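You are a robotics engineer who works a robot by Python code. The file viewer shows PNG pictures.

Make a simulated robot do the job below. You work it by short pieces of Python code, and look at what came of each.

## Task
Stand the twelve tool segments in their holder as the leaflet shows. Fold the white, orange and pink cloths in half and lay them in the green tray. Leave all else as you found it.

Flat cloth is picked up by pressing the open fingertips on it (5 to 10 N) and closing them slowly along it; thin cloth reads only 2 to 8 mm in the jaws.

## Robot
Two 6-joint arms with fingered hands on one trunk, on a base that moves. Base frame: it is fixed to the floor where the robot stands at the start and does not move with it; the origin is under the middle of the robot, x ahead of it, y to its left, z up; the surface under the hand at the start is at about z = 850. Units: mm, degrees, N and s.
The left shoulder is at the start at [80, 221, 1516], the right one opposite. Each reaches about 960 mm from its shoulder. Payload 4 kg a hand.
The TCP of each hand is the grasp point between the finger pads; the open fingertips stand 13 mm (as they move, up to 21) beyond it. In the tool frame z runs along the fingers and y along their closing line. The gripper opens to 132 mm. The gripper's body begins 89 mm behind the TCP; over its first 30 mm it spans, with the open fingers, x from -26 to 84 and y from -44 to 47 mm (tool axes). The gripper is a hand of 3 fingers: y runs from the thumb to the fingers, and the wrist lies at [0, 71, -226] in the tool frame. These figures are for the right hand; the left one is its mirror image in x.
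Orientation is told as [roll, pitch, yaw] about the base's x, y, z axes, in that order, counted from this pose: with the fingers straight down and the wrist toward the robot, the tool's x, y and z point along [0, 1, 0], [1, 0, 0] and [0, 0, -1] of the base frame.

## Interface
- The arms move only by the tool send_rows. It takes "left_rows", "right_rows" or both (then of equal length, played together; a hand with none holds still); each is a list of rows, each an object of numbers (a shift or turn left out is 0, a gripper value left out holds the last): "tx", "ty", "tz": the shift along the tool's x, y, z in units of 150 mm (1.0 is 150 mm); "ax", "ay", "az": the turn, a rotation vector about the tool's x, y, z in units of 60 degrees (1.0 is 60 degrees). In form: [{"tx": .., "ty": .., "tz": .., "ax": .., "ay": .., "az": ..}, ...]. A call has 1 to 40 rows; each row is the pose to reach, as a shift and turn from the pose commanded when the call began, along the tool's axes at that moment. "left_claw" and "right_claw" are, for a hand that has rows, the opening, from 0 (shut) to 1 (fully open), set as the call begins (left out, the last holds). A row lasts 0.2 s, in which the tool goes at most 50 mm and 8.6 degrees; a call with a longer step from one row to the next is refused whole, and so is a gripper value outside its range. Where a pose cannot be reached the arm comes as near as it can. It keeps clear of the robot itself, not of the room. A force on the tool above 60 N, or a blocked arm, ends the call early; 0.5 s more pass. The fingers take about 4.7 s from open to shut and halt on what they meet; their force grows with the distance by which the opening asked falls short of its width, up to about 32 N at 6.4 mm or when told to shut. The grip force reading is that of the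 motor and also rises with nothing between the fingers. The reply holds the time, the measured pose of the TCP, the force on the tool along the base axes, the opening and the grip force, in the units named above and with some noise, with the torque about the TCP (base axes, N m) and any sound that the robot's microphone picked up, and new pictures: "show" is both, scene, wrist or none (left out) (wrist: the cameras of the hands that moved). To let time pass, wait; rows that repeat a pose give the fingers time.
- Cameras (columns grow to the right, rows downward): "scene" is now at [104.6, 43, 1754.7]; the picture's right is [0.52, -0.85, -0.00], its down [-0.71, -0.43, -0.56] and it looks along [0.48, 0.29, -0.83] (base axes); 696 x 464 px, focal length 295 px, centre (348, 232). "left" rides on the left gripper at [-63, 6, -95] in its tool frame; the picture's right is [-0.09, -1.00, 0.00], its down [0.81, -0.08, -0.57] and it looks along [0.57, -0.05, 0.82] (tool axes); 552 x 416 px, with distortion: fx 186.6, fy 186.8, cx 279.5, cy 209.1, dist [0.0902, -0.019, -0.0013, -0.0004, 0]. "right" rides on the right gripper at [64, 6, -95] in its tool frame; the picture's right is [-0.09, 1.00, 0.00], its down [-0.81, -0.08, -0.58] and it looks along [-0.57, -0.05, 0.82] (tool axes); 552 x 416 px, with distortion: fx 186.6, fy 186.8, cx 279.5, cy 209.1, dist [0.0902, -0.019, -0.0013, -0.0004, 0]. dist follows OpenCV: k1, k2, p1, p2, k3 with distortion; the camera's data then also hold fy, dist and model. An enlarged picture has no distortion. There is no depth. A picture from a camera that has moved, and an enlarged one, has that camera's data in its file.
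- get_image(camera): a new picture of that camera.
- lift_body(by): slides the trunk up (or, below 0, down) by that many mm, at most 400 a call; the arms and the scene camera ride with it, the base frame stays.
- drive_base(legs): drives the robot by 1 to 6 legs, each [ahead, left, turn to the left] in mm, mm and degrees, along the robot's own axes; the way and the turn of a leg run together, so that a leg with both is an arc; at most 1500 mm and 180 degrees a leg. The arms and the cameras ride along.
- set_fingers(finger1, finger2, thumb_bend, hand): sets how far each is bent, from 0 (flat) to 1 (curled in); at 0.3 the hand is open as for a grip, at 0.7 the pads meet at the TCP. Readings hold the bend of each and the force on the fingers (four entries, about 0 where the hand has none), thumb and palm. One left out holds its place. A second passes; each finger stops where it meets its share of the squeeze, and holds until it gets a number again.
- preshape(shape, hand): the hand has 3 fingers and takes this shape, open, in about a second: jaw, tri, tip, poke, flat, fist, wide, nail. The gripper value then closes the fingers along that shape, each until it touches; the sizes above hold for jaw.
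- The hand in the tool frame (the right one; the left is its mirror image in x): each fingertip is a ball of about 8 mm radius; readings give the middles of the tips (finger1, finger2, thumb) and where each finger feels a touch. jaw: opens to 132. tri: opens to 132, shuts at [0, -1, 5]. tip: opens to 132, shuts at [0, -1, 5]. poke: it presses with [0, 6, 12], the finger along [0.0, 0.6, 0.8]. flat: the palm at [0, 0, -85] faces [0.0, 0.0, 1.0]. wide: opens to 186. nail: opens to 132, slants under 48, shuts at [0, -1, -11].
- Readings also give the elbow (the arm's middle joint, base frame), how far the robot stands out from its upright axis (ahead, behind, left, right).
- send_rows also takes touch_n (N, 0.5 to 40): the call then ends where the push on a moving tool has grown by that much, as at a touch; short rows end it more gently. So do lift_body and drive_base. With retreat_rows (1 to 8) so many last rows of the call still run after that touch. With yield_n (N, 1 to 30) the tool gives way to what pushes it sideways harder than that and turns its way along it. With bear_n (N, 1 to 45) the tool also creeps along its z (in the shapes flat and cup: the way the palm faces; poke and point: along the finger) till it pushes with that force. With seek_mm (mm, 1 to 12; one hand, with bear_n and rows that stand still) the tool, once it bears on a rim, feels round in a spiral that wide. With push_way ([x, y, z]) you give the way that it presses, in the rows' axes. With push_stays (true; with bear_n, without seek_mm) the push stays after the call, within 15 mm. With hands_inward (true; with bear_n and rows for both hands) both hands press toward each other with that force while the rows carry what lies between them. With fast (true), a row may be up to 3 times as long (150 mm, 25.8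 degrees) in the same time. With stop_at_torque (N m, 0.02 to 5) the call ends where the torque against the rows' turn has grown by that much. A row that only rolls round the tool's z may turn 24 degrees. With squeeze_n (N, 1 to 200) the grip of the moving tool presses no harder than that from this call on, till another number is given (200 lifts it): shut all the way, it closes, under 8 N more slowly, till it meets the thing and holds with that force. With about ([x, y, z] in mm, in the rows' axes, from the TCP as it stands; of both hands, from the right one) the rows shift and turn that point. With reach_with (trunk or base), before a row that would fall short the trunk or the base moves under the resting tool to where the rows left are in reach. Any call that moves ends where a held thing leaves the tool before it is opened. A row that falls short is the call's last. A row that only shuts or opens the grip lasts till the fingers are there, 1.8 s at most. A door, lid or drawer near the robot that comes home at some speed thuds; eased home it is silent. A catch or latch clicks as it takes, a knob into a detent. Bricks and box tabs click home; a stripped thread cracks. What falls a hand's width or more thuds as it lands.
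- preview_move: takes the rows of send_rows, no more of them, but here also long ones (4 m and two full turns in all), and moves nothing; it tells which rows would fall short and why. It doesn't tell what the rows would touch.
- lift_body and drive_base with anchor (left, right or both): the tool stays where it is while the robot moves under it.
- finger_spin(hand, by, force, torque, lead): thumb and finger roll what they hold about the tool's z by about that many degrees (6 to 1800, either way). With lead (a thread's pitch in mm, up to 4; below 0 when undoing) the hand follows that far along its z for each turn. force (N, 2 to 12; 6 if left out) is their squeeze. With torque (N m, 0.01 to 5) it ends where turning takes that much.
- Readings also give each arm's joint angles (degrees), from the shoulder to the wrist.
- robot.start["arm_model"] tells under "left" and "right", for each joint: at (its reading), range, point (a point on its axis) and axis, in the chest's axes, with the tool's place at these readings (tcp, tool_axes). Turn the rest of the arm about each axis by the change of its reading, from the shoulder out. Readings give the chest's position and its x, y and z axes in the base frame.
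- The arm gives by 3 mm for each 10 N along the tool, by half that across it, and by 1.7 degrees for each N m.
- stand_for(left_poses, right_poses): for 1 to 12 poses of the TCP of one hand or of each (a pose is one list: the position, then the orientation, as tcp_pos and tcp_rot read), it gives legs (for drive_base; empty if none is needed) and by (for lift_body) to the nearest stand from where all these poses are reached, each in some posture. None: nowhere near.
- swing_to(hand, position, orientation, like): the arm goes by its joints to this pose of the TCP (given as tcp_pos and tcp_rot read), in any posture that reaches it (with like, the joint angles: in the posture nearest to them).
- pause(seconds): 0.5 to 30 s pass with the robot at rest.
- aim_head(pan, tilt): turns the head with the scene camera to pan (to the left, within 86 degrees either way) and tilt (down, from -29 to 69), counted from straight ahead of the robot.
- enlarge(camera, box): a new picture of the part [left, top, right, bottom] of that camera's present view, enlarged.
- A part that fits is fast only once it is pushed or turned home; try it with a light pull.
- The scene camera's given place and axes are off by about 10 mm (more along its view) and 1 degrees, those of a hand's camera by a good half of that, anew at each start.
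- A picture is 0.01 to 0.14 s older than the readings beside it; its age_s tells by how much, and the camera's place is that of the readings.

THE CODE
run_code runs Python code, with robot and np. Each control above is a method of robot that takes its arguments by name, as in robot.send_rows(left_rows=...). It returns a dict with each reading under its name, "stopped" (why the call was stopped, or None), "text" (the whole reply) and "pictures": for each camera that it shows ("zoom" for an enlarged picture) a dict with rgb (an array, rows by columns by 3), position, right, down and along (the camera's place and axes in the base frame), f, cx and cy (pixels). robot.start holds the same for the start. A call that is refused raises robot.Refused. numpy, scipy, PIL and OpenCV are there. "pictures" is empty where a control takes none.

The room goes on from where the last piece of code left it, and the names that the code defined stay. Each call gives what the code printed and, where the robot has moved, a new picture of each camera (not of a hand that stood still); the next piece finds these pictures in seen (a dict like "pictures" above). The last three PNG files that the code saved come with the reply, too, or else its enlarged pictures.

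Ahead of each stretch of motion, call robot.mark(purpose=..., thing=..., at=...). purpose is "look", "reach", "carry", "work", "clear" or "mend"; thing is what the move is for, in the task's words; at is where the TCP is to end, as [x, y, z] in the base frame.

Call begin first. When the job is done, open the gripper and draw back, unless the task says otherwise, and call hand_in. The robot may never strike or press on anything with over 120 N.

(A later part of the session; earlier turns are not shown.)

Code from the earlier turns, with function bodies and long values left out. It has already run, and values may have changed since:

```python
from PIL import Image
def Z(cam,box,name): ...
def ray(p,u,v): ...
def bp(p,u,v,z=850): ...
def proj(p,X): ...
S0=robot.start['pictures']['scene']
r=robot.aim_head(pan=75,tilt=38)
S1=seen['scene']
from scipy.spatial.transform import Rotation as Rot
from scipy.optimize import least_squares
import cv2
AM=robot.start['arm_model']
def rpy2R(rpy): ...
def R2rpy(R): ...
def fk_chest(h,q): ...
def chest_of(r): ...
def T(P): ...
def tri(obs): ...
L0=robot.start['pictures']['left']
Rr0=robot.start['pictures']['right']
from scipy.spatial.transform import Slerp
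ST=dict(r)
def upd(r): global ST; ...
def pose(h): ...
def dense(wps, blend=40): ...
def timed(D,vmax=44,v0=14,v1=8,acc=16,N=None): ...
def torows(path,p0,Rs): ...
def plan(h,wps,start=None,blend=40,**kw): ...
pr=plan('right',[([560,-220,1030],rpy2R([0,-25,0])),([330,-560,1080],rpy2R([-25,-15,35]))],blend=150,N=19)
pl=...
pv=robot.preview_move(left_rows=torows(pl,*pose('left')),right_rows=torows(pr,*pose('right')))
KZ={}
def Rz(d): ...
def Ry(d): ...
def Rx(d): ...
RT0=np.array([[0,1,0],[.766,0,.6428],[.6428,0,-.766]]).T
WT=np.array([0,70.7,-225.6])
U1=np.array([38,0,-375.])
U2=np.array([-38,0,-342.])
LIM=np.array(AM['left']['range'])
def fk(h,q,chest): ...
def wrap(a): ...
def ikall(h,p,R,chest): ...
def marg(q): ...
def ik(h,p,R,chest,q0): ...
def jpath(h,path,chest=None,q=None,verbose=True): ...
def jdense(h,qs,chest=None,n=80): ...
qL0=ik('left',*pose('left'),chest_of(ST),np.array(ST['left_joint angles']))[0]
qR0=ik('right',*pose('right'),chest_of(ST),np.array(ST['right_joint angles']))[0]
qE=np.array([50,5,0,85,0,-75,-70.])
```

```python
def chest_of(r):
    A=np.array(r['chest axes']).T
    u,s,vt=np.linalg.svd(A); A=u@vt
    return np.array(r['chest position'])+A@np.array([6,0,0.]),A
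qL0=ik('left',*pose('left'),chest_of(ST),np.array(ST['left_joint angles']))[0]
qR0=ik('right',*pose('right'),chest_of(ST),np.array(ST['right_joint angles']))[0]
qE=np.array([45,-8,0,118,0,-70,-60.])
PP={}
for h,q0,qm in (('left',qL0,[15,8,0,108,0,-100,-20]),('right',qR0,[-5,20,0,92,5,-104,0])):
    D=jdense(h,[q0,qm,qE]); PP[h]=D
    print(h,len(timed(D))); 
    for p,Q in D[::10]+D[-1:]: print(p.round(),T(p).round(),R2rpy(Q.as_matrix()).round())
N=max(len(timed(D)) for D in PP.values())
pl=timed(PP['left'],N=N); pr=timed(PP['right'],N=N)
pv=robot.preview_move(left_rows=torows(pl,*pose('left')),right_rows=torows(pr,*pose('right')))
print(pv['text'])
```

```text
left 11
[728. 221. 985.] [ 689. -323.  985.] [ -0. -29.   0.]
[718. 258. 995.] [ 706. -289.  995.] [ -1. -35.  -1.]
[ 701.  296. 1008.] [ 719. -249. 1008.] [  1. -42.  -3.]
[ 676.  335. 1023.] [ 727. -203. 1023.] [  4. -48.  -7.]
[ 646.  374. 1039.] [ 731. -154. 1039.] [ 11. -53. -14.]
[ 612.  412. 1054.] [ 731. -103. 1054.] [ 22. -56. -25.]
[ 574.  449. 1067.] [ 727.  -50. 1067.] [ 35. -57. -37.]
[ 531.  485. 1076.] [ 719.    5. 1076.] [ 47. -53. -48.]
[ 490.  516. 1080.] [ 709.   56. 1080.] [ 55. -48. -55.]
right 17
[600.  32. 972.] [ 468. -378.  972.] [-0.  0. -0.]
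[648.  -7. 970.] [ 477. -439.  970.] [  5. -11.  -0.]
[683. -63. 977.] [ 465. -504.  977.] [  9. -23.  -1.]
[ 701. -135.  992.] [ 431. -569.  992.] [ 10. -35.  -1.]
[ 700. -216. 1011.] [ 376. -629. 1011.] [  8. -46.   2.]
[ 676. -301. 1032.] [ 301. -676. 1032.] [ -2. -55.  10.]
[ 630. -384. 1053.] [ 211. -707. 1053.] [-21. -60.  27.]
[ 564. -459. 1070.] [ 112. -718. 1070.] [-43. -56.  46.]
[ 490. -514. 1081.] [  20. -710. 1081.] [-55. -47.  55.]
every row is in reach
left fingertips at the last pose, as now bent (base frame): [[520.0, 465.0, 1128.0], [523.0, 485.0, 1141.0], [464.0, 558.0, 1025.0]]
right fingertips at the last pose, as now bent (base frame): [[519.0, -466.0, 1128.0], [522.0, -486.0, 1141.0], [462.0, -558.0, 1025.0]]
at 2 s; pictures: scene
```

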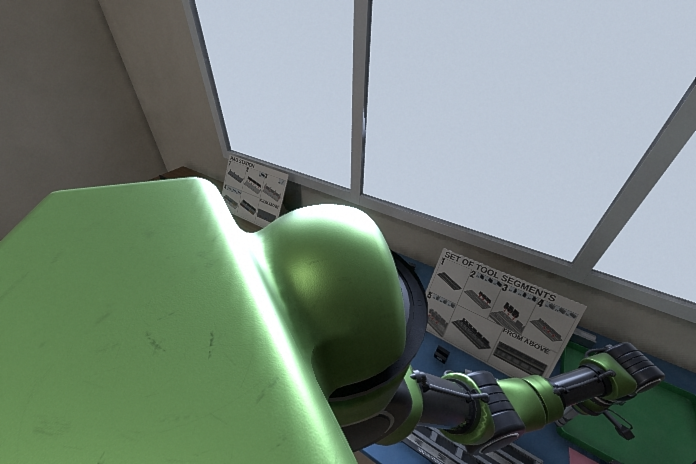

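```python
qE=np.array([52,-16,0,126,0,-80,-75.])
for h,q0,qm in (('left',qL0,[15,4,0,112,0,-102,-20]),('right',qR0,[-3,16,0,96,5,-105,0])):
    PP[h]=jdense(h,[q0,qm,qE])
N=max(len(timed(D)) for D in PP.values())
pl=timed(PP['left'],N=N); pr=timed(PP['right'],N=N)
rl,rr=torows(pl,*pose('left')),torows(pr,*pose('right'))
pv=robot.preview_move(left_rows=rl,right_rows=rr); print(pv['text'][:200], pl[-1][0], min(p[2] for p,_ in pl+pr))
assert 'every row' in pv['text']
robot.mark(purpose="look", thing="tool segments, holder and cloths (arms out of the view, base square to the table)", at=[float(x) for x in pr[-1][0]])
r=upd(robot.send_rows(left_rows=rl,right_rows=rr)); print(r['stopped'])
r=upd(robot.drive_base(legs=[[0,0,41.8]])); print(r['stopped'])
r=upd(robot.aim_head(pan=0,tilt=52)); print(r['text'])
```

```text
every row is in reach
left fingertips at the last pose, as now bent (base frame): [[433.0, 428.0, 1088.0], [441.0, 448.0, 1099.0], [363.0, 523.0, 997.0]]
right fingertips at the last pose, as now bent [ 397.86303767  480.40298285 1046.96824045] 965.6655501197641
None
None
time: 10.2
left_tcp_pos: [-22.3, 622.4, 1048.1]
left_tcp_rot: [39.6, -41.1, -7.6]
left_ft_force: [-1.4, 0.3, 0.4]
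left_torque: [-0.04, -0.07, -0.17]
left_finger_gap: 131.9
left_grip_force: 0.1
left_shape: jaw
left_bend: [0.3, 0.3, 0.3]
left_finger forces: [0.0, 0.0, 0.0, 0.1, 0.0, 0.1]
left_fingertips: [[-11.7, 74.2, 4.7], [11.9, 73.4, 5.3], [0.1, -74.8, 4.4]]
left_joint angles: [51.8, -15.7, 0.0, 125.7, 0.0, -80.1, -74.7]
left_elbow: [-83.0, 153.0, 1145.0]
right_tcp_pos: [614.8, -96.9, 1047.9]
right_tcp_rot: [-39.6, -41.1, 90.7]
right_ft_force: [0.5, 1.4, 0.4]
right_torque: [-0.16, 0.13, -0.1]
right_finger_gap: 131.9
right_grip_force: 0.1
right_shape: jaw
right_bend: [0.3, 0.3, 0.3]
right_finger forces: [0.0, 0.0, 0.1, 0.0, 0.0, 0.0]
right_fingertips: [[11.4, 73.9, 4.9], [-12.0, 74.1, 4.5], [-0.4, -74.7, 3.1]]
right_joint angles: [51.9, -15.8, 0.0, 125.7, -0.1, -80.1, -74.7]
right_elbow: [142.0, -100.0, 1145.0]
trunk travel left (down, up): [-768.0, 72.0]
robot x, y, heading: [-1.7, -1.6, 41.8]
stands out: [450.0, 290.0, 540.0, 540.0]
chest position: [0.9, 0.9, 1515.7]
chest axes: [[0.7479, 0.6638, -0.0008], [-0.6638, 0.7479, 0.0], [0.0006, 0.0006, 1.0]]
head pan, tilt: [0.0, 52.1]
at 10 s; pictures: scene, right, left
```

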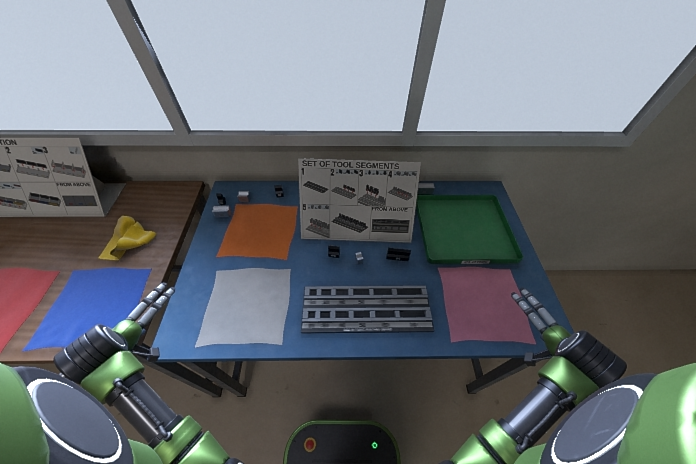

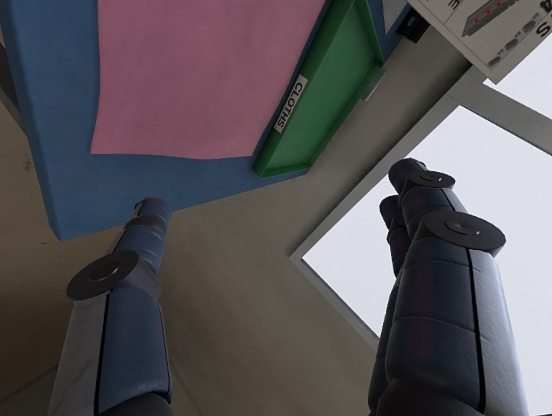

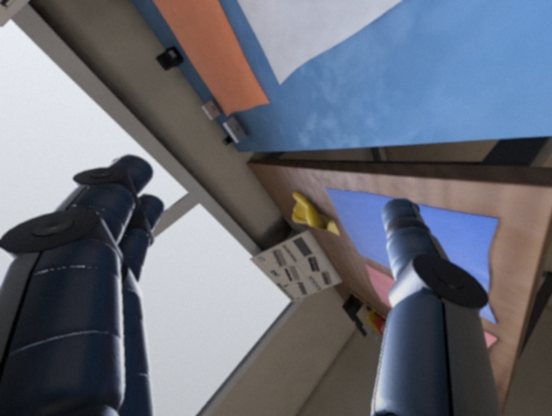

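```python
S2=seen['scene']; L2=seen['left']; R2=seen['right']
def Z(cam,box,name=None,scale=1):
    r=robot.enlarge(camera=cam,box=[int(round(b)) for b in box])
    p=r['pictures']['zoom']
    if name:
        im=Image.fromarray(p['rgb'])
        if scale!=1: im=im.resize((int(im.width*scale),int(im.height*scale)),Image.LANCZOS)
        im.save(name)
    return p
zA=Z('scene',[198,170,298,236],'a.png')
zB=Z('scene',[318,225,418,291],'b.png')
zC=Z('scene',[292,265,442,345],'c.png')
```

```text
at 10 s; pictures: a.png, b.png, c.png
```

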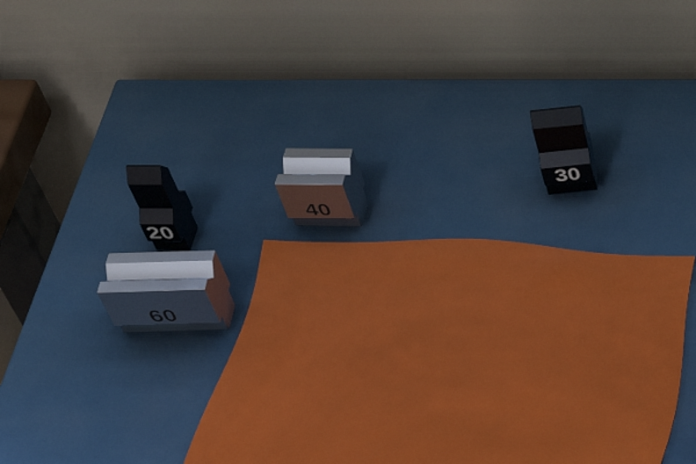

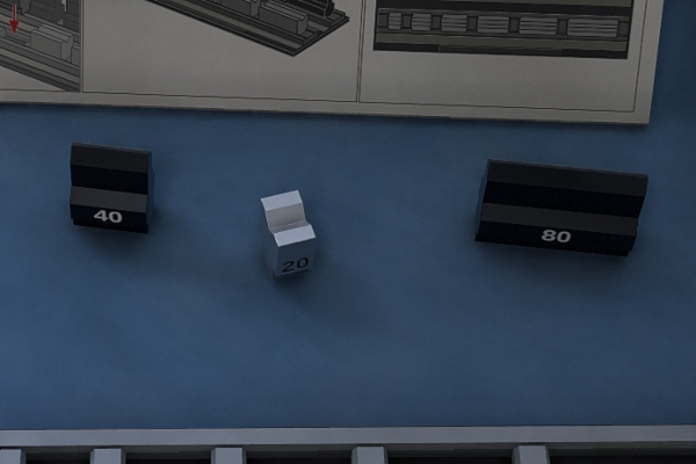

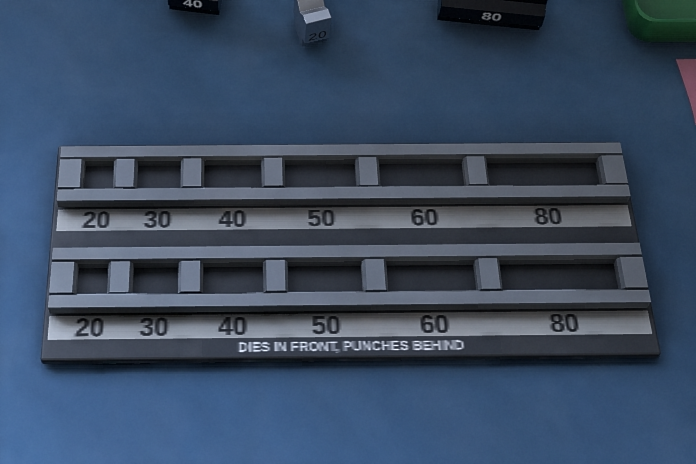

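```python
def bright(p,name,g=0.6,scale=1):
    a=(np.clip(p['rgb']/255.,0,1)**g*255).astype(np.uint8); im=Image.fromarray(a)
    if scale!=1: im=im.resize((int(im.width*scale),int(im.height*scale)),Image.LANCZOS)
    im.save(name)
zD=Z('scene',[295,155,425,243]); bright(zD,'a.png',0.7,1.6)
zE=Z('right',[350,0,470,100]); bright(zE,'b.png',0.6)
zF=Z('left',[140,30,280,160]); bright(zF,'c.png',0.8)
```

```text
at 10 s; pictures: a.png, b.png, c.png
```

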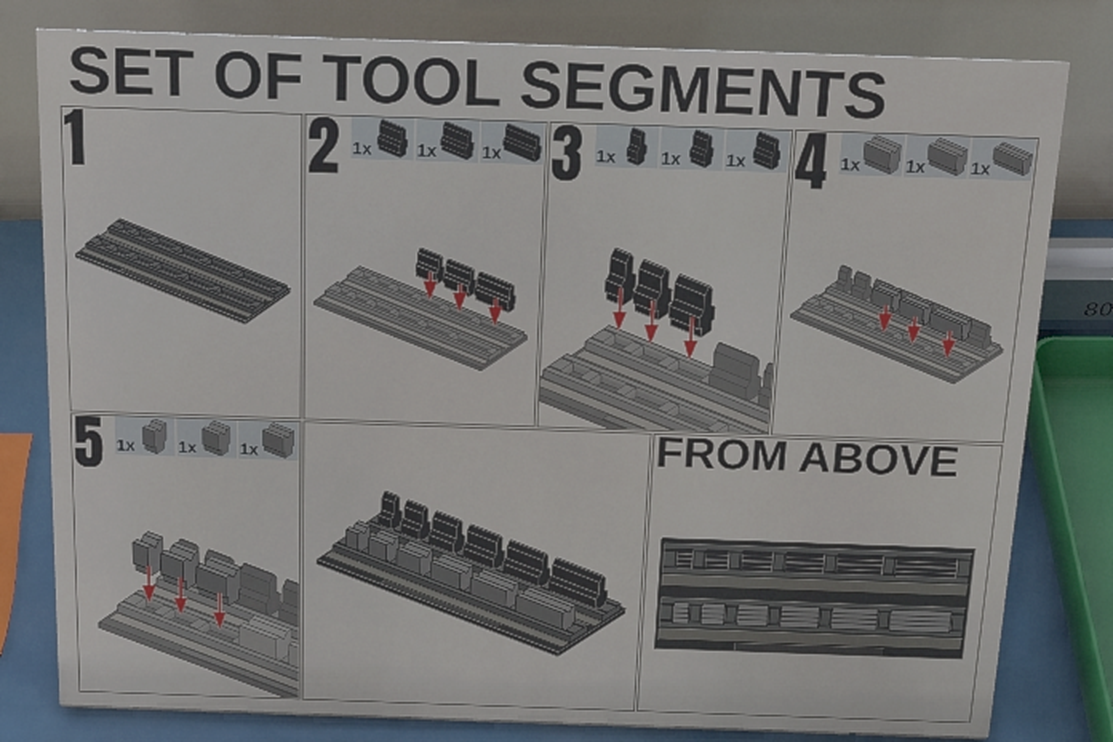

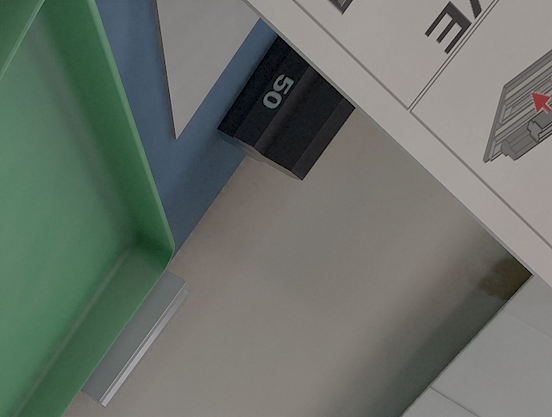

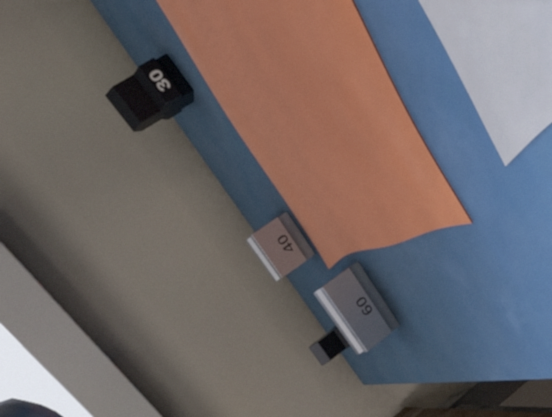

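```python
def pt(n,*a): print(n,np.round(T(bp(*a)),0))
for n,(u,v) in dict(FL=(148,359),FR=(578,354),BL=(216,181.5),BR=(502,181.5),F=(350,357)).items(): pt(n,S2,u,v,850)
print('segments (front bottom corners, z=850)')
for n,p,(u,v) in [('p20',zA,(153,250)),('p20',zA,(192,249)),('d60',zA,(120,332)),('d60',zA,(229,330)),('d40',zA,(292,226)),('d40',zA,(355,225)),('p30',zA,(548,194)),('p30',zA,(596,190)),('p40',zB,(73,226)),('p40',zB,(147,232)),('d20',zB,(276,277)),('d20',zB,(314,269)),('p80',zB,(478,243)),('p80',zB,(630,255))]: pt(n,p,u,v,850)
print('leaflet')
pt('BL',zD,60/1.6,706/1.6,850);pt('BR',zD,988/1.6,738/1.6,850)
for z in (1100,1110,1120,1130): 
    a_=T(bp(zD,37/1.6,29/1.6,z)); b_=T(bp(zD,1069/1.6,62/1.6,z)); print(z,a_.round(),b_.round(),np.linalg.norm(a_-b_).round())
print('tri TR',T(tri([(zD,1069/1.6,62/1.6),(R2,495,83)])).round())
print('holder')
for n,(u,v),z in [('FLb',(41,363),850),('FRb',(660,358),850),('FLt',(41,359),856),('BLt',(60,146),866),('BRt',(622,143),866)]: pt(n,zC,u,v,z)
print('wall/floor'); pt('wall',S2,620,270,0)
print('window corner', T(tri([(S2,625,133),(R2,301,259)])).round(),T(tri([(S2,634,148),(R2,290,258)])).round())
print('p50',[T(bp(zE,u,v,850)).round() for u,v in [(220,137)]], T(tri([(zE,279,92),(L0,225,270)])).round())
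print('stand',T(bp(zE,176,139,850)).round())
print('d80',T(tri([(zE,105,406),(S2,434,185)])).round())
print('cloth')
for n,l in dict(white=[(216,270),(291,269),(281,344),(195,346)],orange=[(236,204),(297,207),(288,259),(216,256)],pink=[(438,268),(512,268),(535,345),(450,341)]).items(): print(n,[T(bp(S2,u,v,850)).round()[:2] for u,v in l])
print('tray',[T(bp(S2,u,v,875)).round()[:2] for u,v in [(418,196),(497,196),(524,262),(428,262)]])
print('other table',[T(bp(S2,u,v,850)).round()[:2] for u,v in [(204,181),(135,362)]],[T(bp(S2,u,v,z)).round()[:2] for u,v,z in [(220,396,0),(245,396,0),(470,394,0)]])
zG=Z('scene',[100,300,300,420]); bright(zG,'a.png',0.6)
zH=Z('scene',[400,100,696,300]); bright(zH,'b.png',0.7)
```

```text
FL [356. 583. 850.]
FR [ 361. -683.  850.]
BL [1116.  588.  850.]
BR [1107. -703.  850.]
F [358.  -8. 850.]
segments (front bottom corners, z=850)
p20 [968. 531. 850.]
p20 [969. 508. 850.]
d60 [903. 534. 850.]
d60 [904. 470. 850.]
d40 [987. 452. 850.]
d40 [988. 413. 850.]
p30 [1013.  299.  850.]
p30 [1017.  270.  850.]
p40 [707.  66. 850.]
p40 [703.  27. 850.]
d20 [675. -40. 850.]
d20 [680. -59. 850.]
p80 [ 695. -146.  850.]
p80 [ 687. -225.  850.]
leaflet
BL [792. 174. 850.]
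BR [ 771. -246.  850.]
1100 [ 958.  168. 1100.] [ 934. -259. 1100.] 428.0
1110 [ 946.  165. 1110.] [ 921. -255. 1110.] 421.0
1120 [ 933.  163. 1120.] [ 909. -252. 1120.] 415.0
1130 [ 920.  160. 1130.] [ 897. -248. 1130.] 408.0
tri TR [ 921. -256. 1112.]
holder
FLb [429. 142. 850.]
FRb [ 429. -270.  850.]
FLt [429. 142. 856.]
BLt [580. 140. 866.]
BRt [ 580. -267.  866.]
wall/floor
wall [ 1140. -1878.    -0.]
window corner [ 1105. -1081.  1098.] [ 1069. -1113.  1057.]
p50 [array([1027., -233.,  850.])] [1060. -193.  855.]
stand [ 957. -261.  850.]
d80 [1051. -380.  886.]
cloth
white [array([656., 464.]), array([658., 198.]), array([397., 199.]), array([393., 457.])]
orange [array([977., 466.]), array([958., 207.]), array([700., 214.]), array([715., 480.])]
pink [array([ 658., -326.]), array([ 656., -590.]), array([ 388., -566.]), array([ 402., -313.])]
tray [array([ 994., -301.]), array([ 991., -633.]), array([ 666., -625.]), array([ 668., -287.])]
other table [array([1120.,  643.]), array([348., 618.])] [array([392., 673.]), array([391., 541.]), array([ 392., -649.])]
at 10 s; pictures: a.png, b.png
```

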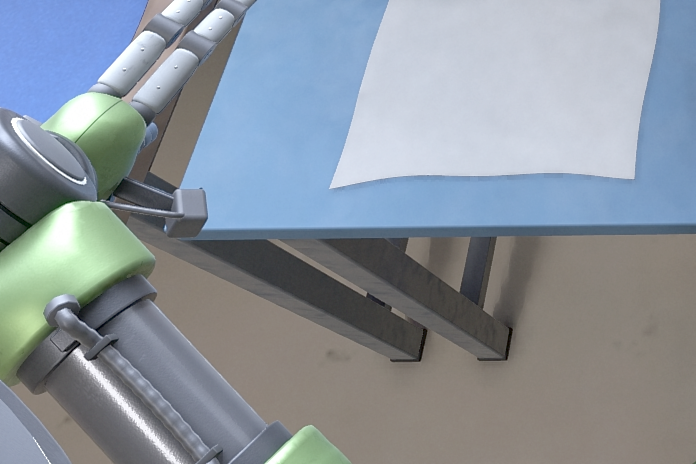

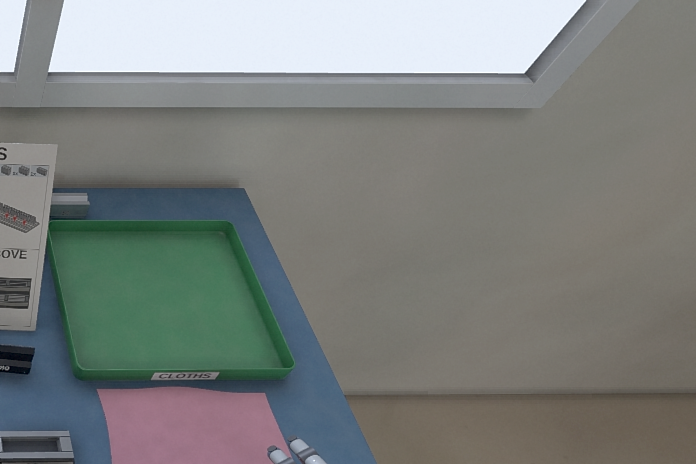

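```python
TH=42.0; RTB=Rz(TH)
def B(p): return RTB@np.array(p,float)      # table -> base
def TR(roll=0,pitch=0,yaw=0): return RTB@rpy2R([roll,pitch,yaw])   # orientation given in table frame
def P6(p,R): return [float(x) for x in np.r_[B(p),R2rpy(R)]]
for nm,p,R in [('a90',[1045,0,890],TR(0,0,90)),('a-90',[1045,0,890],TR(0,0,-90)),('y0',[1045,0,890],TR(0,-17,0)),('y0v',[1045,0,890],TR(0,0,0)),('y180',[1045,0,890],TR(0,0,180)),('near',[900,0,890],TR(0,0,90)),('near2',[960,0,890],TR(0,0,90))]:
    for h in ('right','left'):
        try:
            s=robot.stand_for(**{h+'_poses':[P6(p,R)]}); print(nm,h,s['text'][:250].replace('\n',' | '))
        except robot.Refused as e: print(nm,h,'refused',e)
```

```text
a90 right legs: [[300.0, 150.0, 0.0], [0.0, 0.0, 30.0]] | by: -200.0
a90 left legs: [[300.0, 0.0, 0.0], [0.0, 0.0, -30.0]] | by: -300.0
a-90 right legs: [[300.0, 0.0, 0.0], [0.0, 0.0, 30.0]] | by: -300.0
a-90 left legs: [[375.0, -300.0, 0.0]] | by: -300.0
y0 right legs: [[375.0, 75.0, 0.0]] | by: -100.0
y0 left legs: [[375.0, -75.0, 0.0]] | by: -100.0
y0v right legs: None | by: None
y0v left legs: None | by: None
y180 right legs: [[375.0, 75.0, 0.0]] | by: -200.0
y180 left legs: [[375.0, -75.0, 0.0]] | by: -200.0
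near right legs: [[375.0, 150.0, 0.0]] | by: -100.0
near left legs: [[300.0, 0.0, 0.0]] | by: -200.0
near2 right legs: [[300.0, 150.0, 0.0], [0.0, 0.0, 30.0]] | by: -100.0
near2 left legs: [[375.0, 0.0, 0.0]] | by: -200.0
at 10 s; pictures: scene
```

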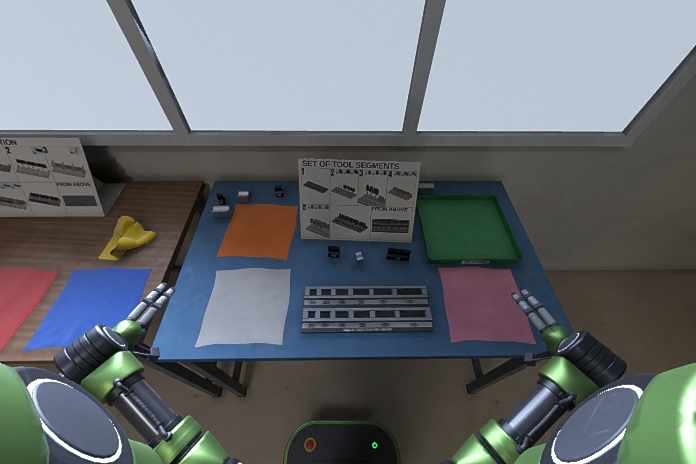

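```python
for nm,p,R in [('free-right',[200,-1700,1000],TR(0,-30,-90)),('back',[-1500,0,1000],TR(0,-30,180))]+[('hi%d'%u,[u,-220,1500],TR(0,-90,0)) for u in (1200,1300,1350,1400,1450,1500,1600,1800)]+[('lo%d'%u,[u,-220,1000],TR(0,-90,0)) for u in (1100,1200,1300,1350,1400,1500)]:
    try:
        s=robot.stand_for(right_poses=[P6(p,R)]); print(nm,s['text'][:250].replace('\n',' | '))
    except robot.Refused as e: print(nm,'refused',e)
```

```text
free-right legs: [[-75.0, -975.0, 0.0]] | by: 0.0
back legs: None | by: None
code17:4: UserWarning: Gimbal lock detected. Setting third angle to zero since it is not possible to uniquely determine all angles.
  s=robot.stand_for(right_poses=[P6(p,R)]); print(nm,s['text'][:250].replace('\n',' | '))
hi1200 legs: [[375.0, 0.0, 0.0]] | by: 0.0
hi1300 legs: [[300.0, -75.0, 0.0], [0.0, 0.0, 30.0]] | by: 0.0
hi1350 legs: [[300.0, -75.0, 0.0], [0.0, 0.0, 30.0]] | by: 0.0
hi1400 legs: None | by: None
hi1450 legs: None | by: None
hi1500 legs: None | by: None
hi1600 legs: None | by: None
hi1800 legs: None | by: None
lo1100 legs: [[300.0, 0.0, 0.0]] | by: -200.0
lo1200 legs: [[375.0, 0.0, 0.0]] | by: -200.0
lo1300 legs: [[300.0, -75.0, 0.0], [0.0, 0.0, 30.0]] | by: -400.0
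lo1350 legs: [[300.0, -75.0, 0.0], [0.0, 0.0, 30.0]] | by: -400.0
lo1400 legs: None | by: None
lo1500 legs: None | by: None
at 10 s; pictures: scene
```

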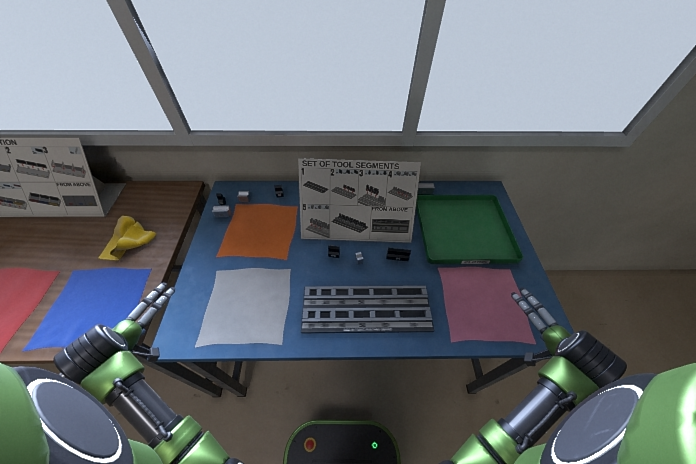

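```python
ST2=dict(ST)
def draw(p,name,lines=(),pts=(),g=0.7,scale=1.5,col=(255,0,0)):
    a=(np.clip(p['rgb']/255.,0,1)**g*255).astype(np.uint8)
    a=cv2.resize(a,None,fx=scale,fy=scale,interpolation=cv2.INTER_CUBIC)
    f=lambda X:((proj(p,X)+.5)*scale-.5)
    for L in lines:
        c=col
        if isinstance(L,tuple): L,c=L
        cv2.polylines(a,[(f(np.array(L))*16).astype(np.int32)],False,c,1,cv2.LINE_AA,4)
    for X in pts:
        cv2.circle(a,tuple(int(x) for x in (f(X)[0]*16)),40,(255,255,0),1,cv2.LINE_AA,4)
    if name: Image.fromarray(a).save(name)
    return a
def circ(c,ax,r,n=32):
    ax=np.array(ax,float); ax/=np.linalg.norm(ax); e1=np.cross(ax,[.3,.5,.81]); e1/=np.linalg.norm(e1); e2=np.cross(ax,e1)
    t=np.linspace(0,2*np.pi,n+1)[:,None]; return c+r*(np.cos(t)*e1+np.sin(t)*e2)
def frames(h,q,chest):
    c,A=chest; sg=1 if h=='left' else -1
    R2=A@Rz(sg*q[0])@Ry(-q[1]-q[3]); R5=R2@Rz(sg*q[4]); R6=R5@Ry(-q[5])
    return R2,R5,R6
def armlines(h,st):
    q=st[h+'_joint angles']; ch=chest_of(st); p=np.array(st[h+'_tcp_pos']); R=rpy2R(st[h+'_tcp_rot']); W=p+R@WT
    R2_,R5,R6=frames(h,q,ch); ax=R2_[:,2]; j6=R5[:,1]
    L=[np.array([W,W+ax*342]),np.array([W-j6*55,W+j6*55]),circ(W+j6*55,j6,45),circ(W-j6*55,j6,45),np.array([W,W-R6[:,2]*100])]
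    for d in (60,100,150,200,250): L.append((circ(W+ax*d,ax,40),(0,255,255)))
    return L,[p+R@np.array(t) for t in st[h+'_fingertips']]
zW=Z('scene',[490,275,680,464]); L,P_=armlines('right',ST); draw(zW,'a.png',L,P_,scale=1.6)
L,P_=armlines('left',robot.start); L2_,P2_=armlines('right',robot.start)
c=dict(S0); c['rgb']=S0['rgb'][130:330,280:560]; c['cx']-=280; c['cy']-=130
draw(c,'b.png',L+L2_,P_+P2_,scale=4.5)
bright(zW,'c.png',0.6,1.6)
```

```text
at 10 s; pictures: a.png, b.png, c.png
```

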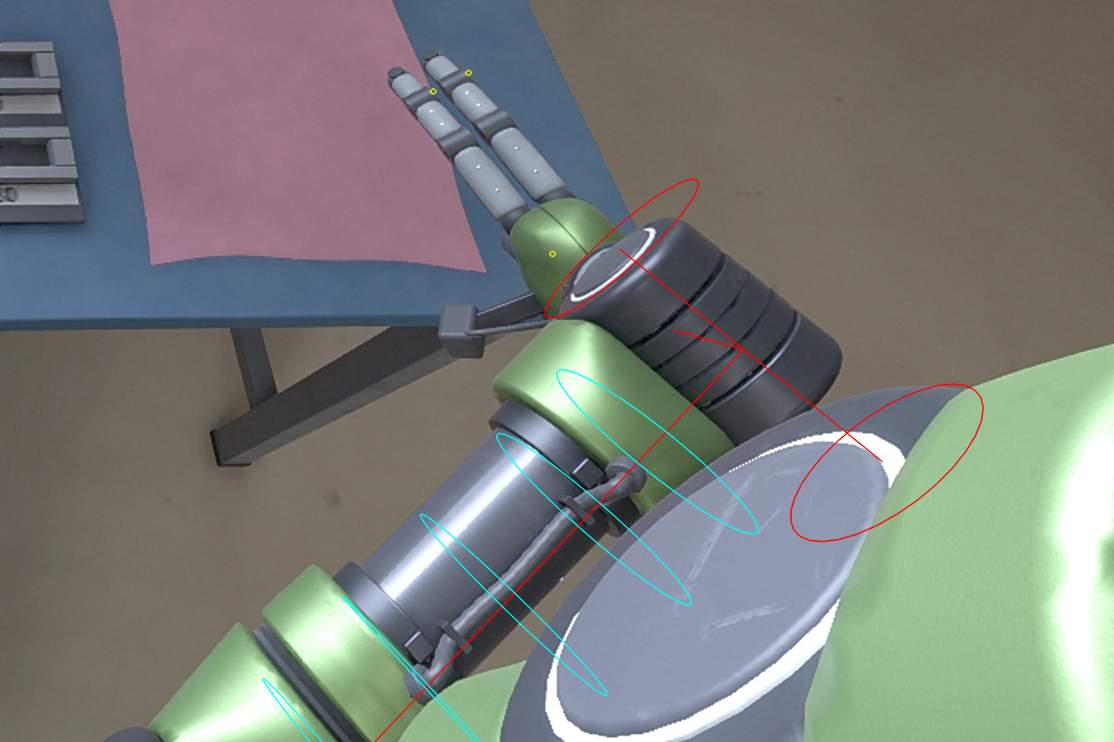

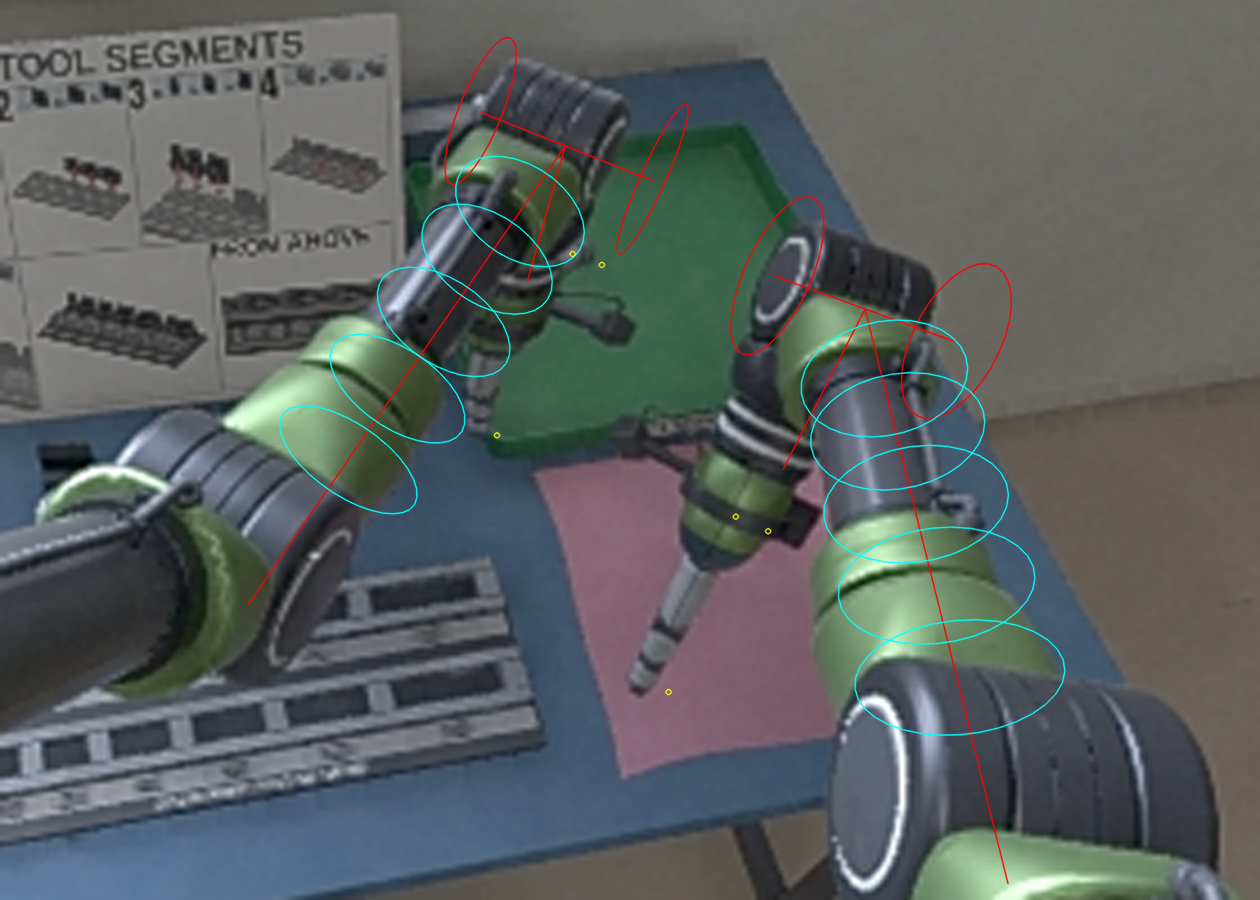

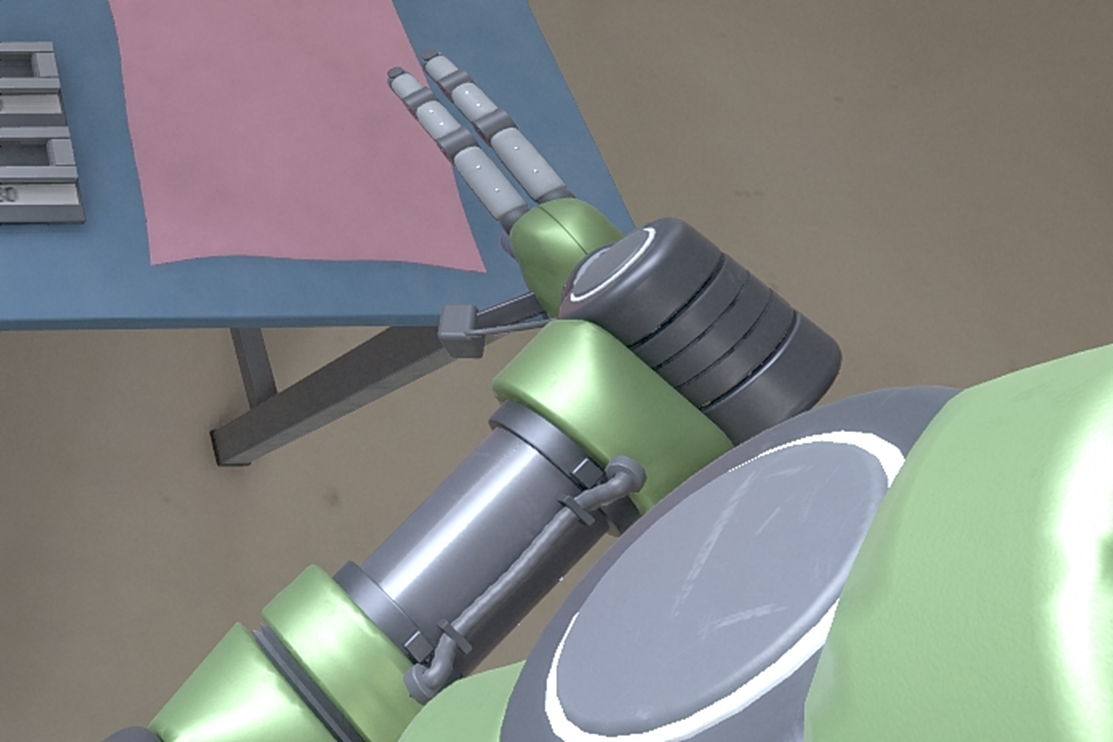

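```python
CAL={c:np.zeros(6) for c in ('scene','left','right')}
for p,c in [(S0,'scene'),(S1,'scene'),(S2,'scene'),(zA,'scene'),(zB,'scene'),(zC,'scene'),(zD,'scene'),(zW,'scene'),(L0,'left'),(L2,'left'),(zF,'left'),(Rr0,'right'),(R2,'right'),(zE,'right')]: p['cam']=c
def C(p,cal=None):
    x=(cal or CAL)[p['cam']]
    M=np.array([p['right'],p['down'],p['along']]).T
    u,s,vt=np.linalg.svd(M); M=u@vt
    M2=M@Rot.from_rotvec(np.radians(x[3:])).as_matrix()
    q=dict(p); q['position']=RTB.T@(np.array(p['position'])+M@x[:3]); M2=RTB.T@M2
    q['right'],q['down'],q['along']=M2.T
    return q      # calibrated camera in TABLE frame
def Z(cam,box,name=None,scale=1,g=0.7):
    r=robot.enlarge(camera=cam,box=[int(round(b)) for b in box])
    p=r['pictures']['zoom']; p['cam']=cam
    if name: bright(p,name,g,scale)
    return p
def G(cam):
    p=robot.get_image(camera=cam)['pictures'][cam]; p['cam']=cam; return p
def sub(p,u,v,w=3):
    g=cv2.cvtColor(p['rgb'],cv2.COLOR_RGB2GRAY).astype(np.float32)
    r=p['rgb'][...,0].astype(np.float32)
    c=cv2.cornerSubPix(r,np.array([[[u,v]]],np.float32),(w,w),(-1,-1),(3,30,.01))[0,0]
    return (float(c[0]),float(c[1])) if np.hypot(c[0]-u,c[1]-v)<2.5 else (u,v)
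OBS=[]  # (name,pic,u,v,sigma_px)
PRI={}  # name-> (xyz prior with nan, sigma)
def ob(n,p,u,v,s=1.,ref=True):
    if ref: u,v=sub(p,u,v)
    OBS.append((n,p,u,v,s))
for n,l in dict(pkFL=[(Rr0,205,168),(S2,450,341),(S0,418,303)],pkFR=[(Rr0,336,264),(S2,535,345),(R2,91,153)],pkBR=[(Rr0,538,157),(S2,512,268),(R2,254,156)],pkBL=[(L0,365,113),(S2,438,268),(S0,399,235)],
   whBL=[(S2,216,270),(L2,280,84)],orFL=[(S2,216,256),(L2,270,104)],orBL=[(S2,236,204),(L2,226,116)],orBR=[(S2,297,207),(S0,252,195)],tbBL=[(zA,118,80),(L2,236,150)],tbBR=[(S2,502,181.5),(S0,450,143),(R2,308,174),(L0,54,68)],
   lfBR=[(zD,988/1.6,738/1.6),(L0,310,219)],stand=[(zE,176,139),(L0,233,239)],hoFR=[(zC,660,358),(Rr0,174,115)]).items():
    for p,u,v in l: ob(n,p,u,v,1.*max(1,p['f']/600),ref=n[:2] in('pk','wh','or'))
    PRI[n]=(np.array([np.nan,np.nan,851.]),1.5)
for p,u,v in [(zD,1069/1.6,62/1.6),(R2,495,83),(S0,369,133),(S1,587,305)]: ob('lfTR',p,u,v,1.*max(1,p['f']/600),False)
for p,u,v in [(zD,37/1.6,29/1.6),(S0,242,142),(S1,445,248)]: ob('lfTL',p,u,v,1.*max(1,p['f']/600),False)
def known(n,X,p,u,v,s,sig=2): PRI[n]=(RTB.T@X,sig); OBS.append((n,p,u,v,s))
def tipw(st,h,i): return np.array(st[h+'_tcp_pos'])+rpy2R(st[h+'_tcp_rot'])@np.array(st[h+'_fingertips'][i])
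def wrw(st,h): return np.array(st[h+'_tcp_pos'])+rpy2R(st[h+'_tcp_rot'])@WT
known('k1',tipw(ST2,'right',0),zW,397/1.6,80/1.6,3);known('k2',tipw(ST2,'right',1),zW,434/1.6,63/1.6,3);known('k3',wrw(ST2,'right'),zW,705/1.6,322/1.6,5)
s0=robot.start
for n,X,(u,v) in [('k4',tipw(s0,'right',2),(640,684)),('k5',tipw(s0,'left',2),(478,424)),('k6',wrw(s0,'right'),(846,287)),('k7',wrw(s0,'left'),(548,131))]: known(n,X,S0,u/4.5+280-.4,v/4.5+130-.4,1.2)
PTS={}
def BA(verbose=True,loss='soft_l1'):
    names=sorted({o[0] for o in OBS}); cams=['scene','left','right']
    X0=[]
    for n in names:
        if n in PTS: X0.append(PTS[n]); continue
        oo=[(C(p),u,v) for m,p,u,v,s in OBS if m==n]
        if n in PRI and not np.isnan(PRI[n][0]).any(): X0.append(PRI[n][0])
        elif n in PRI: X0.append(bp(*oo[0],PRI[n][0][2]))
        else: X0.append(tri(oo))
    groups={}
    for o in OBS: groups.setdefault(id(o[1]),[]).append(o)
    ix={n:i for i,n in enumerate(names)}
    def res(x,det=False):
        cal={c:x[6*i:6*i+6] for i,c in enumerate(cams)}; X=x[18:].reshape(-1,3); out=[];D=[]
        for g in groups.values():
            e=(proj(C(g[0][1],cal),X[[ix[o[0]] for o in g]])-np.array([o[2:4] for o in g]))
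            out.append((e/np.array([o[4] for o in g])[:,None]).ravel()); D+=[(o[0],o[1]['cam'],ee.round(1)) for o,ee in zip(g,e) if np.linalg.norm(ee)>2.5*o[4]]
        for n in names:
            if n in PRI: out.append(np.nan_to_num((X[ix[n]]-PRI[n][0])/PRI[n][1]))
        for c in cams: out.append(cal[c]/(np.array([7,7,10,.8,.8,.8])*(1 if c=='scene' else .55)))
        return D if det else np.concatenate(out)
    s=least_squares(res,np.r_[np.concatenate([CAL[c] for c in cams]),np.ravel(X0)],loss=loss,f_scale=1.5)
    for i,c in enumerate(cams): CAL[c]=s.x[6*i:6*i+6].copy()
    for n in names: PTS[n]=s.x[18:].reshape(-1,3)[ix[n]].copy()
    sd=np.sqrt(np.diag(np.linalg.pinv(s.jac.T@s.jac)))
    if verbose:
        for i,c in enumerate(cams): print(c,CAL[c].round(2),'+-',sd[6*i:6*i+6].round(2))
        print('rms',np.sqrt(np.mean(s.fun**2)).round(2),'outliers',res(s.x,True))
BA()
for n in PTS:
    if n[0]!='k': print(n,PTS[n].round())
```

```text
scene [ 2.86  4.25 -7.07 -0.41  0.44 -0.5 ] +- [4.33 4.39 2.42 0.26 0.26 0.15]
left [ 2.61 -2.3   4.17 -0.02  0.11 -0.03] +- [2.6  2.37 3.13 0.31 0.31 0.29]
right [ 1.73 -0.11  0.74  0.06 -0.31  0.06] +- [2.56 1.99 1.6  0.25 0.31 0.22]
rms 0.49 outliers []
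hoFR [ 416. -281.  851.]
lfBR [ 759. -256.  852.]
lfTL [ 879.  146. 1150.]
lfTR [ 909. -263. 1111.]
orBL [955. 453. 851.]
orBR [936. 192. 851.]
orFL [691. 465. 851.]
pkBL [ 649. -339.  851.]
pkBR [ 644. -598.  851.]
pkFL [ 386. -328.  851.]
pkFR [ 380. -590.  851.]
stand [ 952. -264.  851.]
tbBL [1090.  573.  851.]
tbBR [1098. -712.  851.]
whBL [632. 447. 851.]
at 10 s; pictures: none, as the robot has not moved
```

```python
def bpu(p,u,v,U):
    o,d=ray(p,u,v); return o+d*(U-o[0])/d[0]
cS2,cA,cB,cC=C(S2),C(zA),C(zB),C(zC)
print('wall',bp(cS2,620,270,0).round(),'edge',bp(cS2,350,357).round(),bp(cS2,160,359).round(),'legs',bp(cS2,238,396,0).round(),bp(cS2,476,394,0).round())
for U in (1100,1125):
    print(U,'frame',[bpu(cS2,u,v,U).round() for u,v in [(412,146),(412,131),(403,130),(417,130),(174,131),(190,131)]])
for n,p,l in [('p20',cA,[(153,250),(192,249)]),('d60',cA,[(120,332),(229,330)]),('d40',cA,[(292,226),(355,225)]),('p30',cA,[(548,194),(596,190)]),('p40',cB,[(73,226),(147,232)]),('d20',cB,[(276,277),(314,269)]),('p80',cB,[(478,243),(630,255)])]: print(n,[bp(p,u,v).round()[:2] for u,v in l])
print('p50',bp(C(zE),220,137).round(),tri([(C(zE),279,92),(C(L0),225,270)]).round())
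print('leafBL',bp(C(zD),60/1.6,706/1.6).round(),bp(C(zD),37/1.6,29/1.6,1111).round())
zI=Z('right',[280,0,552,300],'a.png',1.6,0.8)
zJ=Z('right',[385,0,445,50],'b.png',1.6,0.45)
zK=Z('left',[150,40,195,78],'c.png',1.6,0.45)
```

```text
wall [ 1134. -1917.    -0.] edge [344. -21. 850.] [339. 533. 850.] legs [369. 554.   0.] [ 374. -707.    0.]
1100 frame [array([1100., -274., 1037.]), array([1100., -261., 1105.]), array([1100., -226., 1109.]), array([1100., -279., 1110.]), array([1100.,  647., 1098.]), array([1100.,  586., 1098.])]
1125 frame [array([1125., -280., 1019.]), array([1125., -267., 1089.]), array([1125., -231., 1093.]), array([1125., -286., 1093.]), array([1125.,  663., 1081.]), array([1125.,  601., 1082.])]
p20 [array([944., 515.]), array([945., 492.])]
d60 [array([880., 517.]), array([882., 455.])]
d40 [array([964., 436.]), array([965., 399.])]
p30 [array([992., 286.]), array([995., 257.])]
p40 [array([691.,  55.]), array([688.,  16.])]
d20 [array([660., -51.]), array([665., -71.])]
p80 [array([ 681., -158.]), array([ 674., -237.])]
p50 [1025. -235.  850.] [1032. -202.  863.]
leafBL [775. 162. 850.] [ 925.  155. 1111.]
at 10 s; pictures: a.png, b.png, c.png
```

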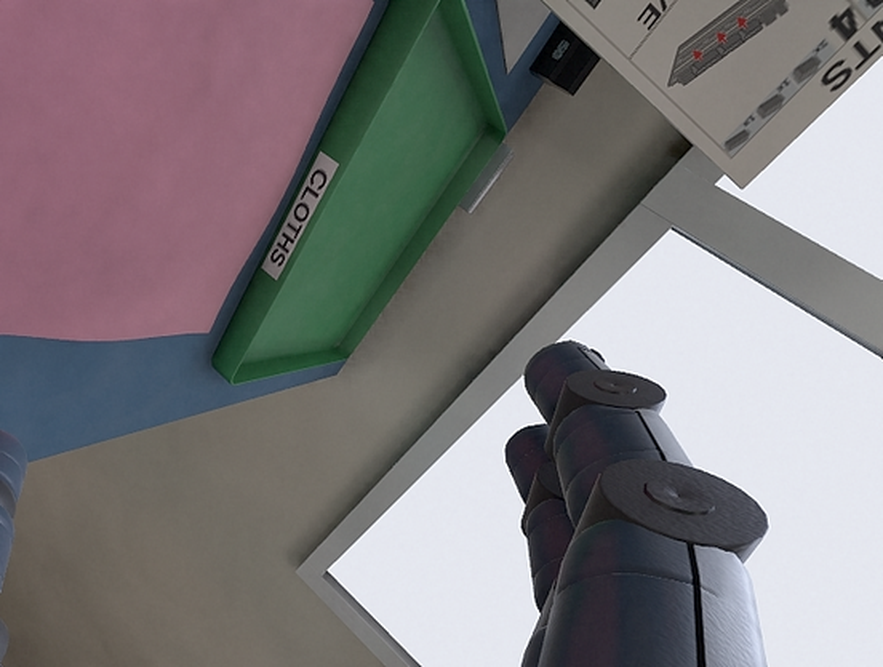

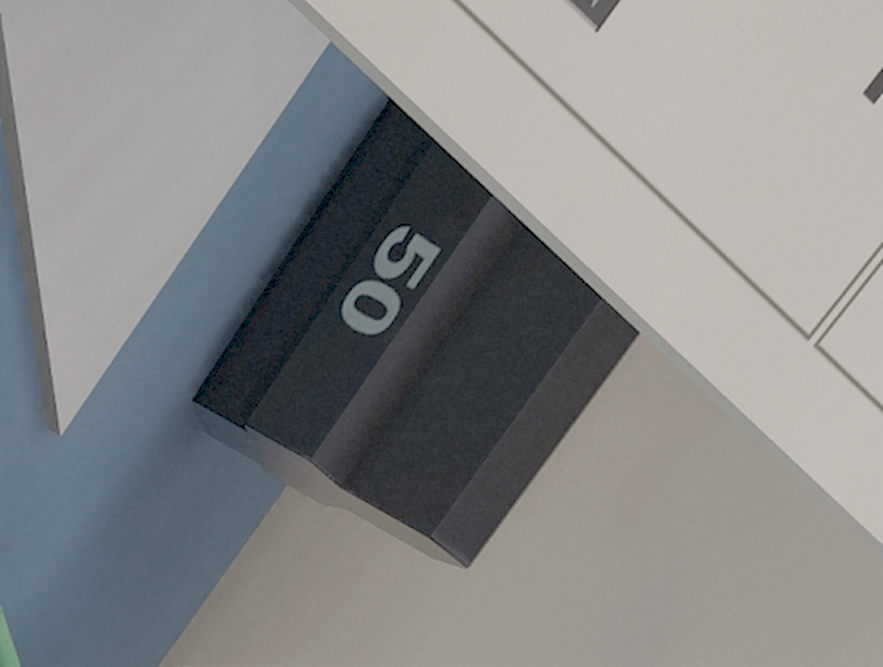

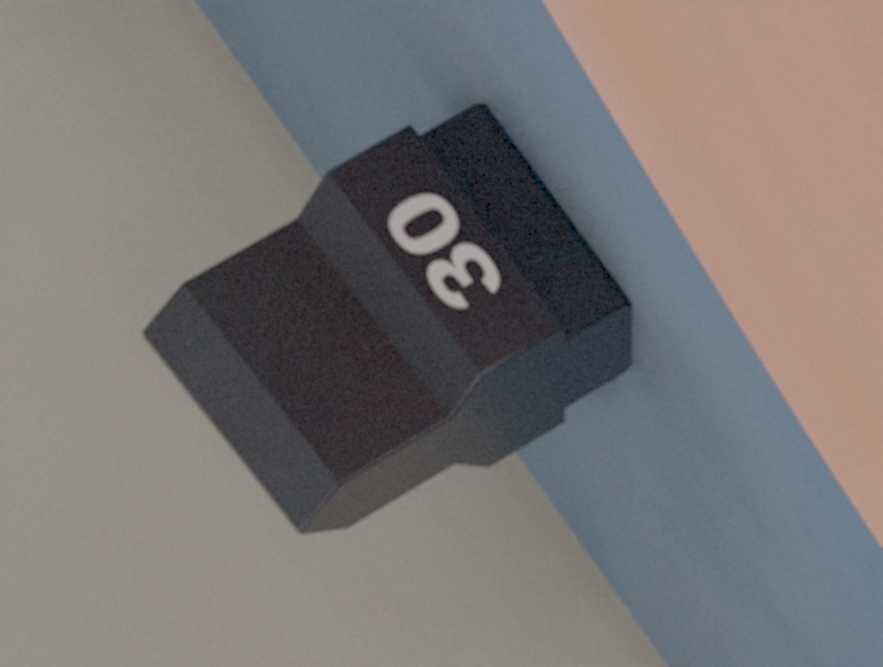

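```python
def px(u,v,s): return ((u+.5)/s-.5,(v+.5)/s-.5)
def pprof(x):
    t,b,c,h1,h2,h3,h4,h5=x
    return np.array([(-t,0),(-t,h1),(-b,h1),(-b,h2),(-c,h3),(-c,h4),(0,h5),(c,h4),(c,h3),(b,h2),(b,h1),(t,h1),(t,0)])
def verts(prof,L,pos,R):
    # returns [2][n][3]; end 0 = right (-v), end 1 = left (+v)
    return np.array([[np.array(pos)+R@np.array([a,e*L/2,z]) for a,z in prof] for e in(-1,1)])
oK=[(0,0,484,104),(0,2,412,126),(0,3,330,172),(0,4,299,219),(0,5,186,284),(0,6,144,332),(1,0,631,305),(1,1,570,340),(1,2,562,330),(1,3,478,378),(1,4,450,414),(1,5,336,480),(1,6,303,532),(1,12,631,365),(1,11,565,408),(1,10,565,420),(1,9,490,465),(1,8,458,463),(1,7,348,526)]
oJ=[(0,0,193,401),(0,2,246,427),(0,3,313,458),(0,4,340,484),(0,5,432,538),(0,6,468,567),(1,6,638,331)]
def res(x):
    pr=pprof(x[:8]); out=[]
    for p,oo,L,y in((C(zK),oK,30,x[8:12]),(C(zJ),oJ,50,x[12:16])):
        V=verts(pr,L,[y[0],y[1],y[3]],Rz(y[2]))
        out+=[proj(p,V[e,i])[0]-px(u,v,1.6) for e,i,u,v in oo]+[[(y[3]-850)/10]]
    return np.concatenate(out)
s=least_squares(res,[10,13,7,12,24,30,50,57,1005,270,0,850,1035,-210,0,850]); print(s.x.round(1),np.sqrt(np.mean(s.fun**2)))
zL=Z('left',[198,78,250,150],'a.png',1.6,0.8)
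zM=Z('scene',[206,187,256,222],'b.png',1.6,0.6)
zN=Z('scene',[322,238,372,270],'c.png',1.6,0.5)
```

```text
[   9.6   13.3    7.8   13.1   28.4   34.6   55.7   63.4 1023.1  271.6    9.   842.5 1092.3 -196.5  -13.3  830.2] 3.038912240620633
at 10 s; pictures: a.png, b.png, c.png
```

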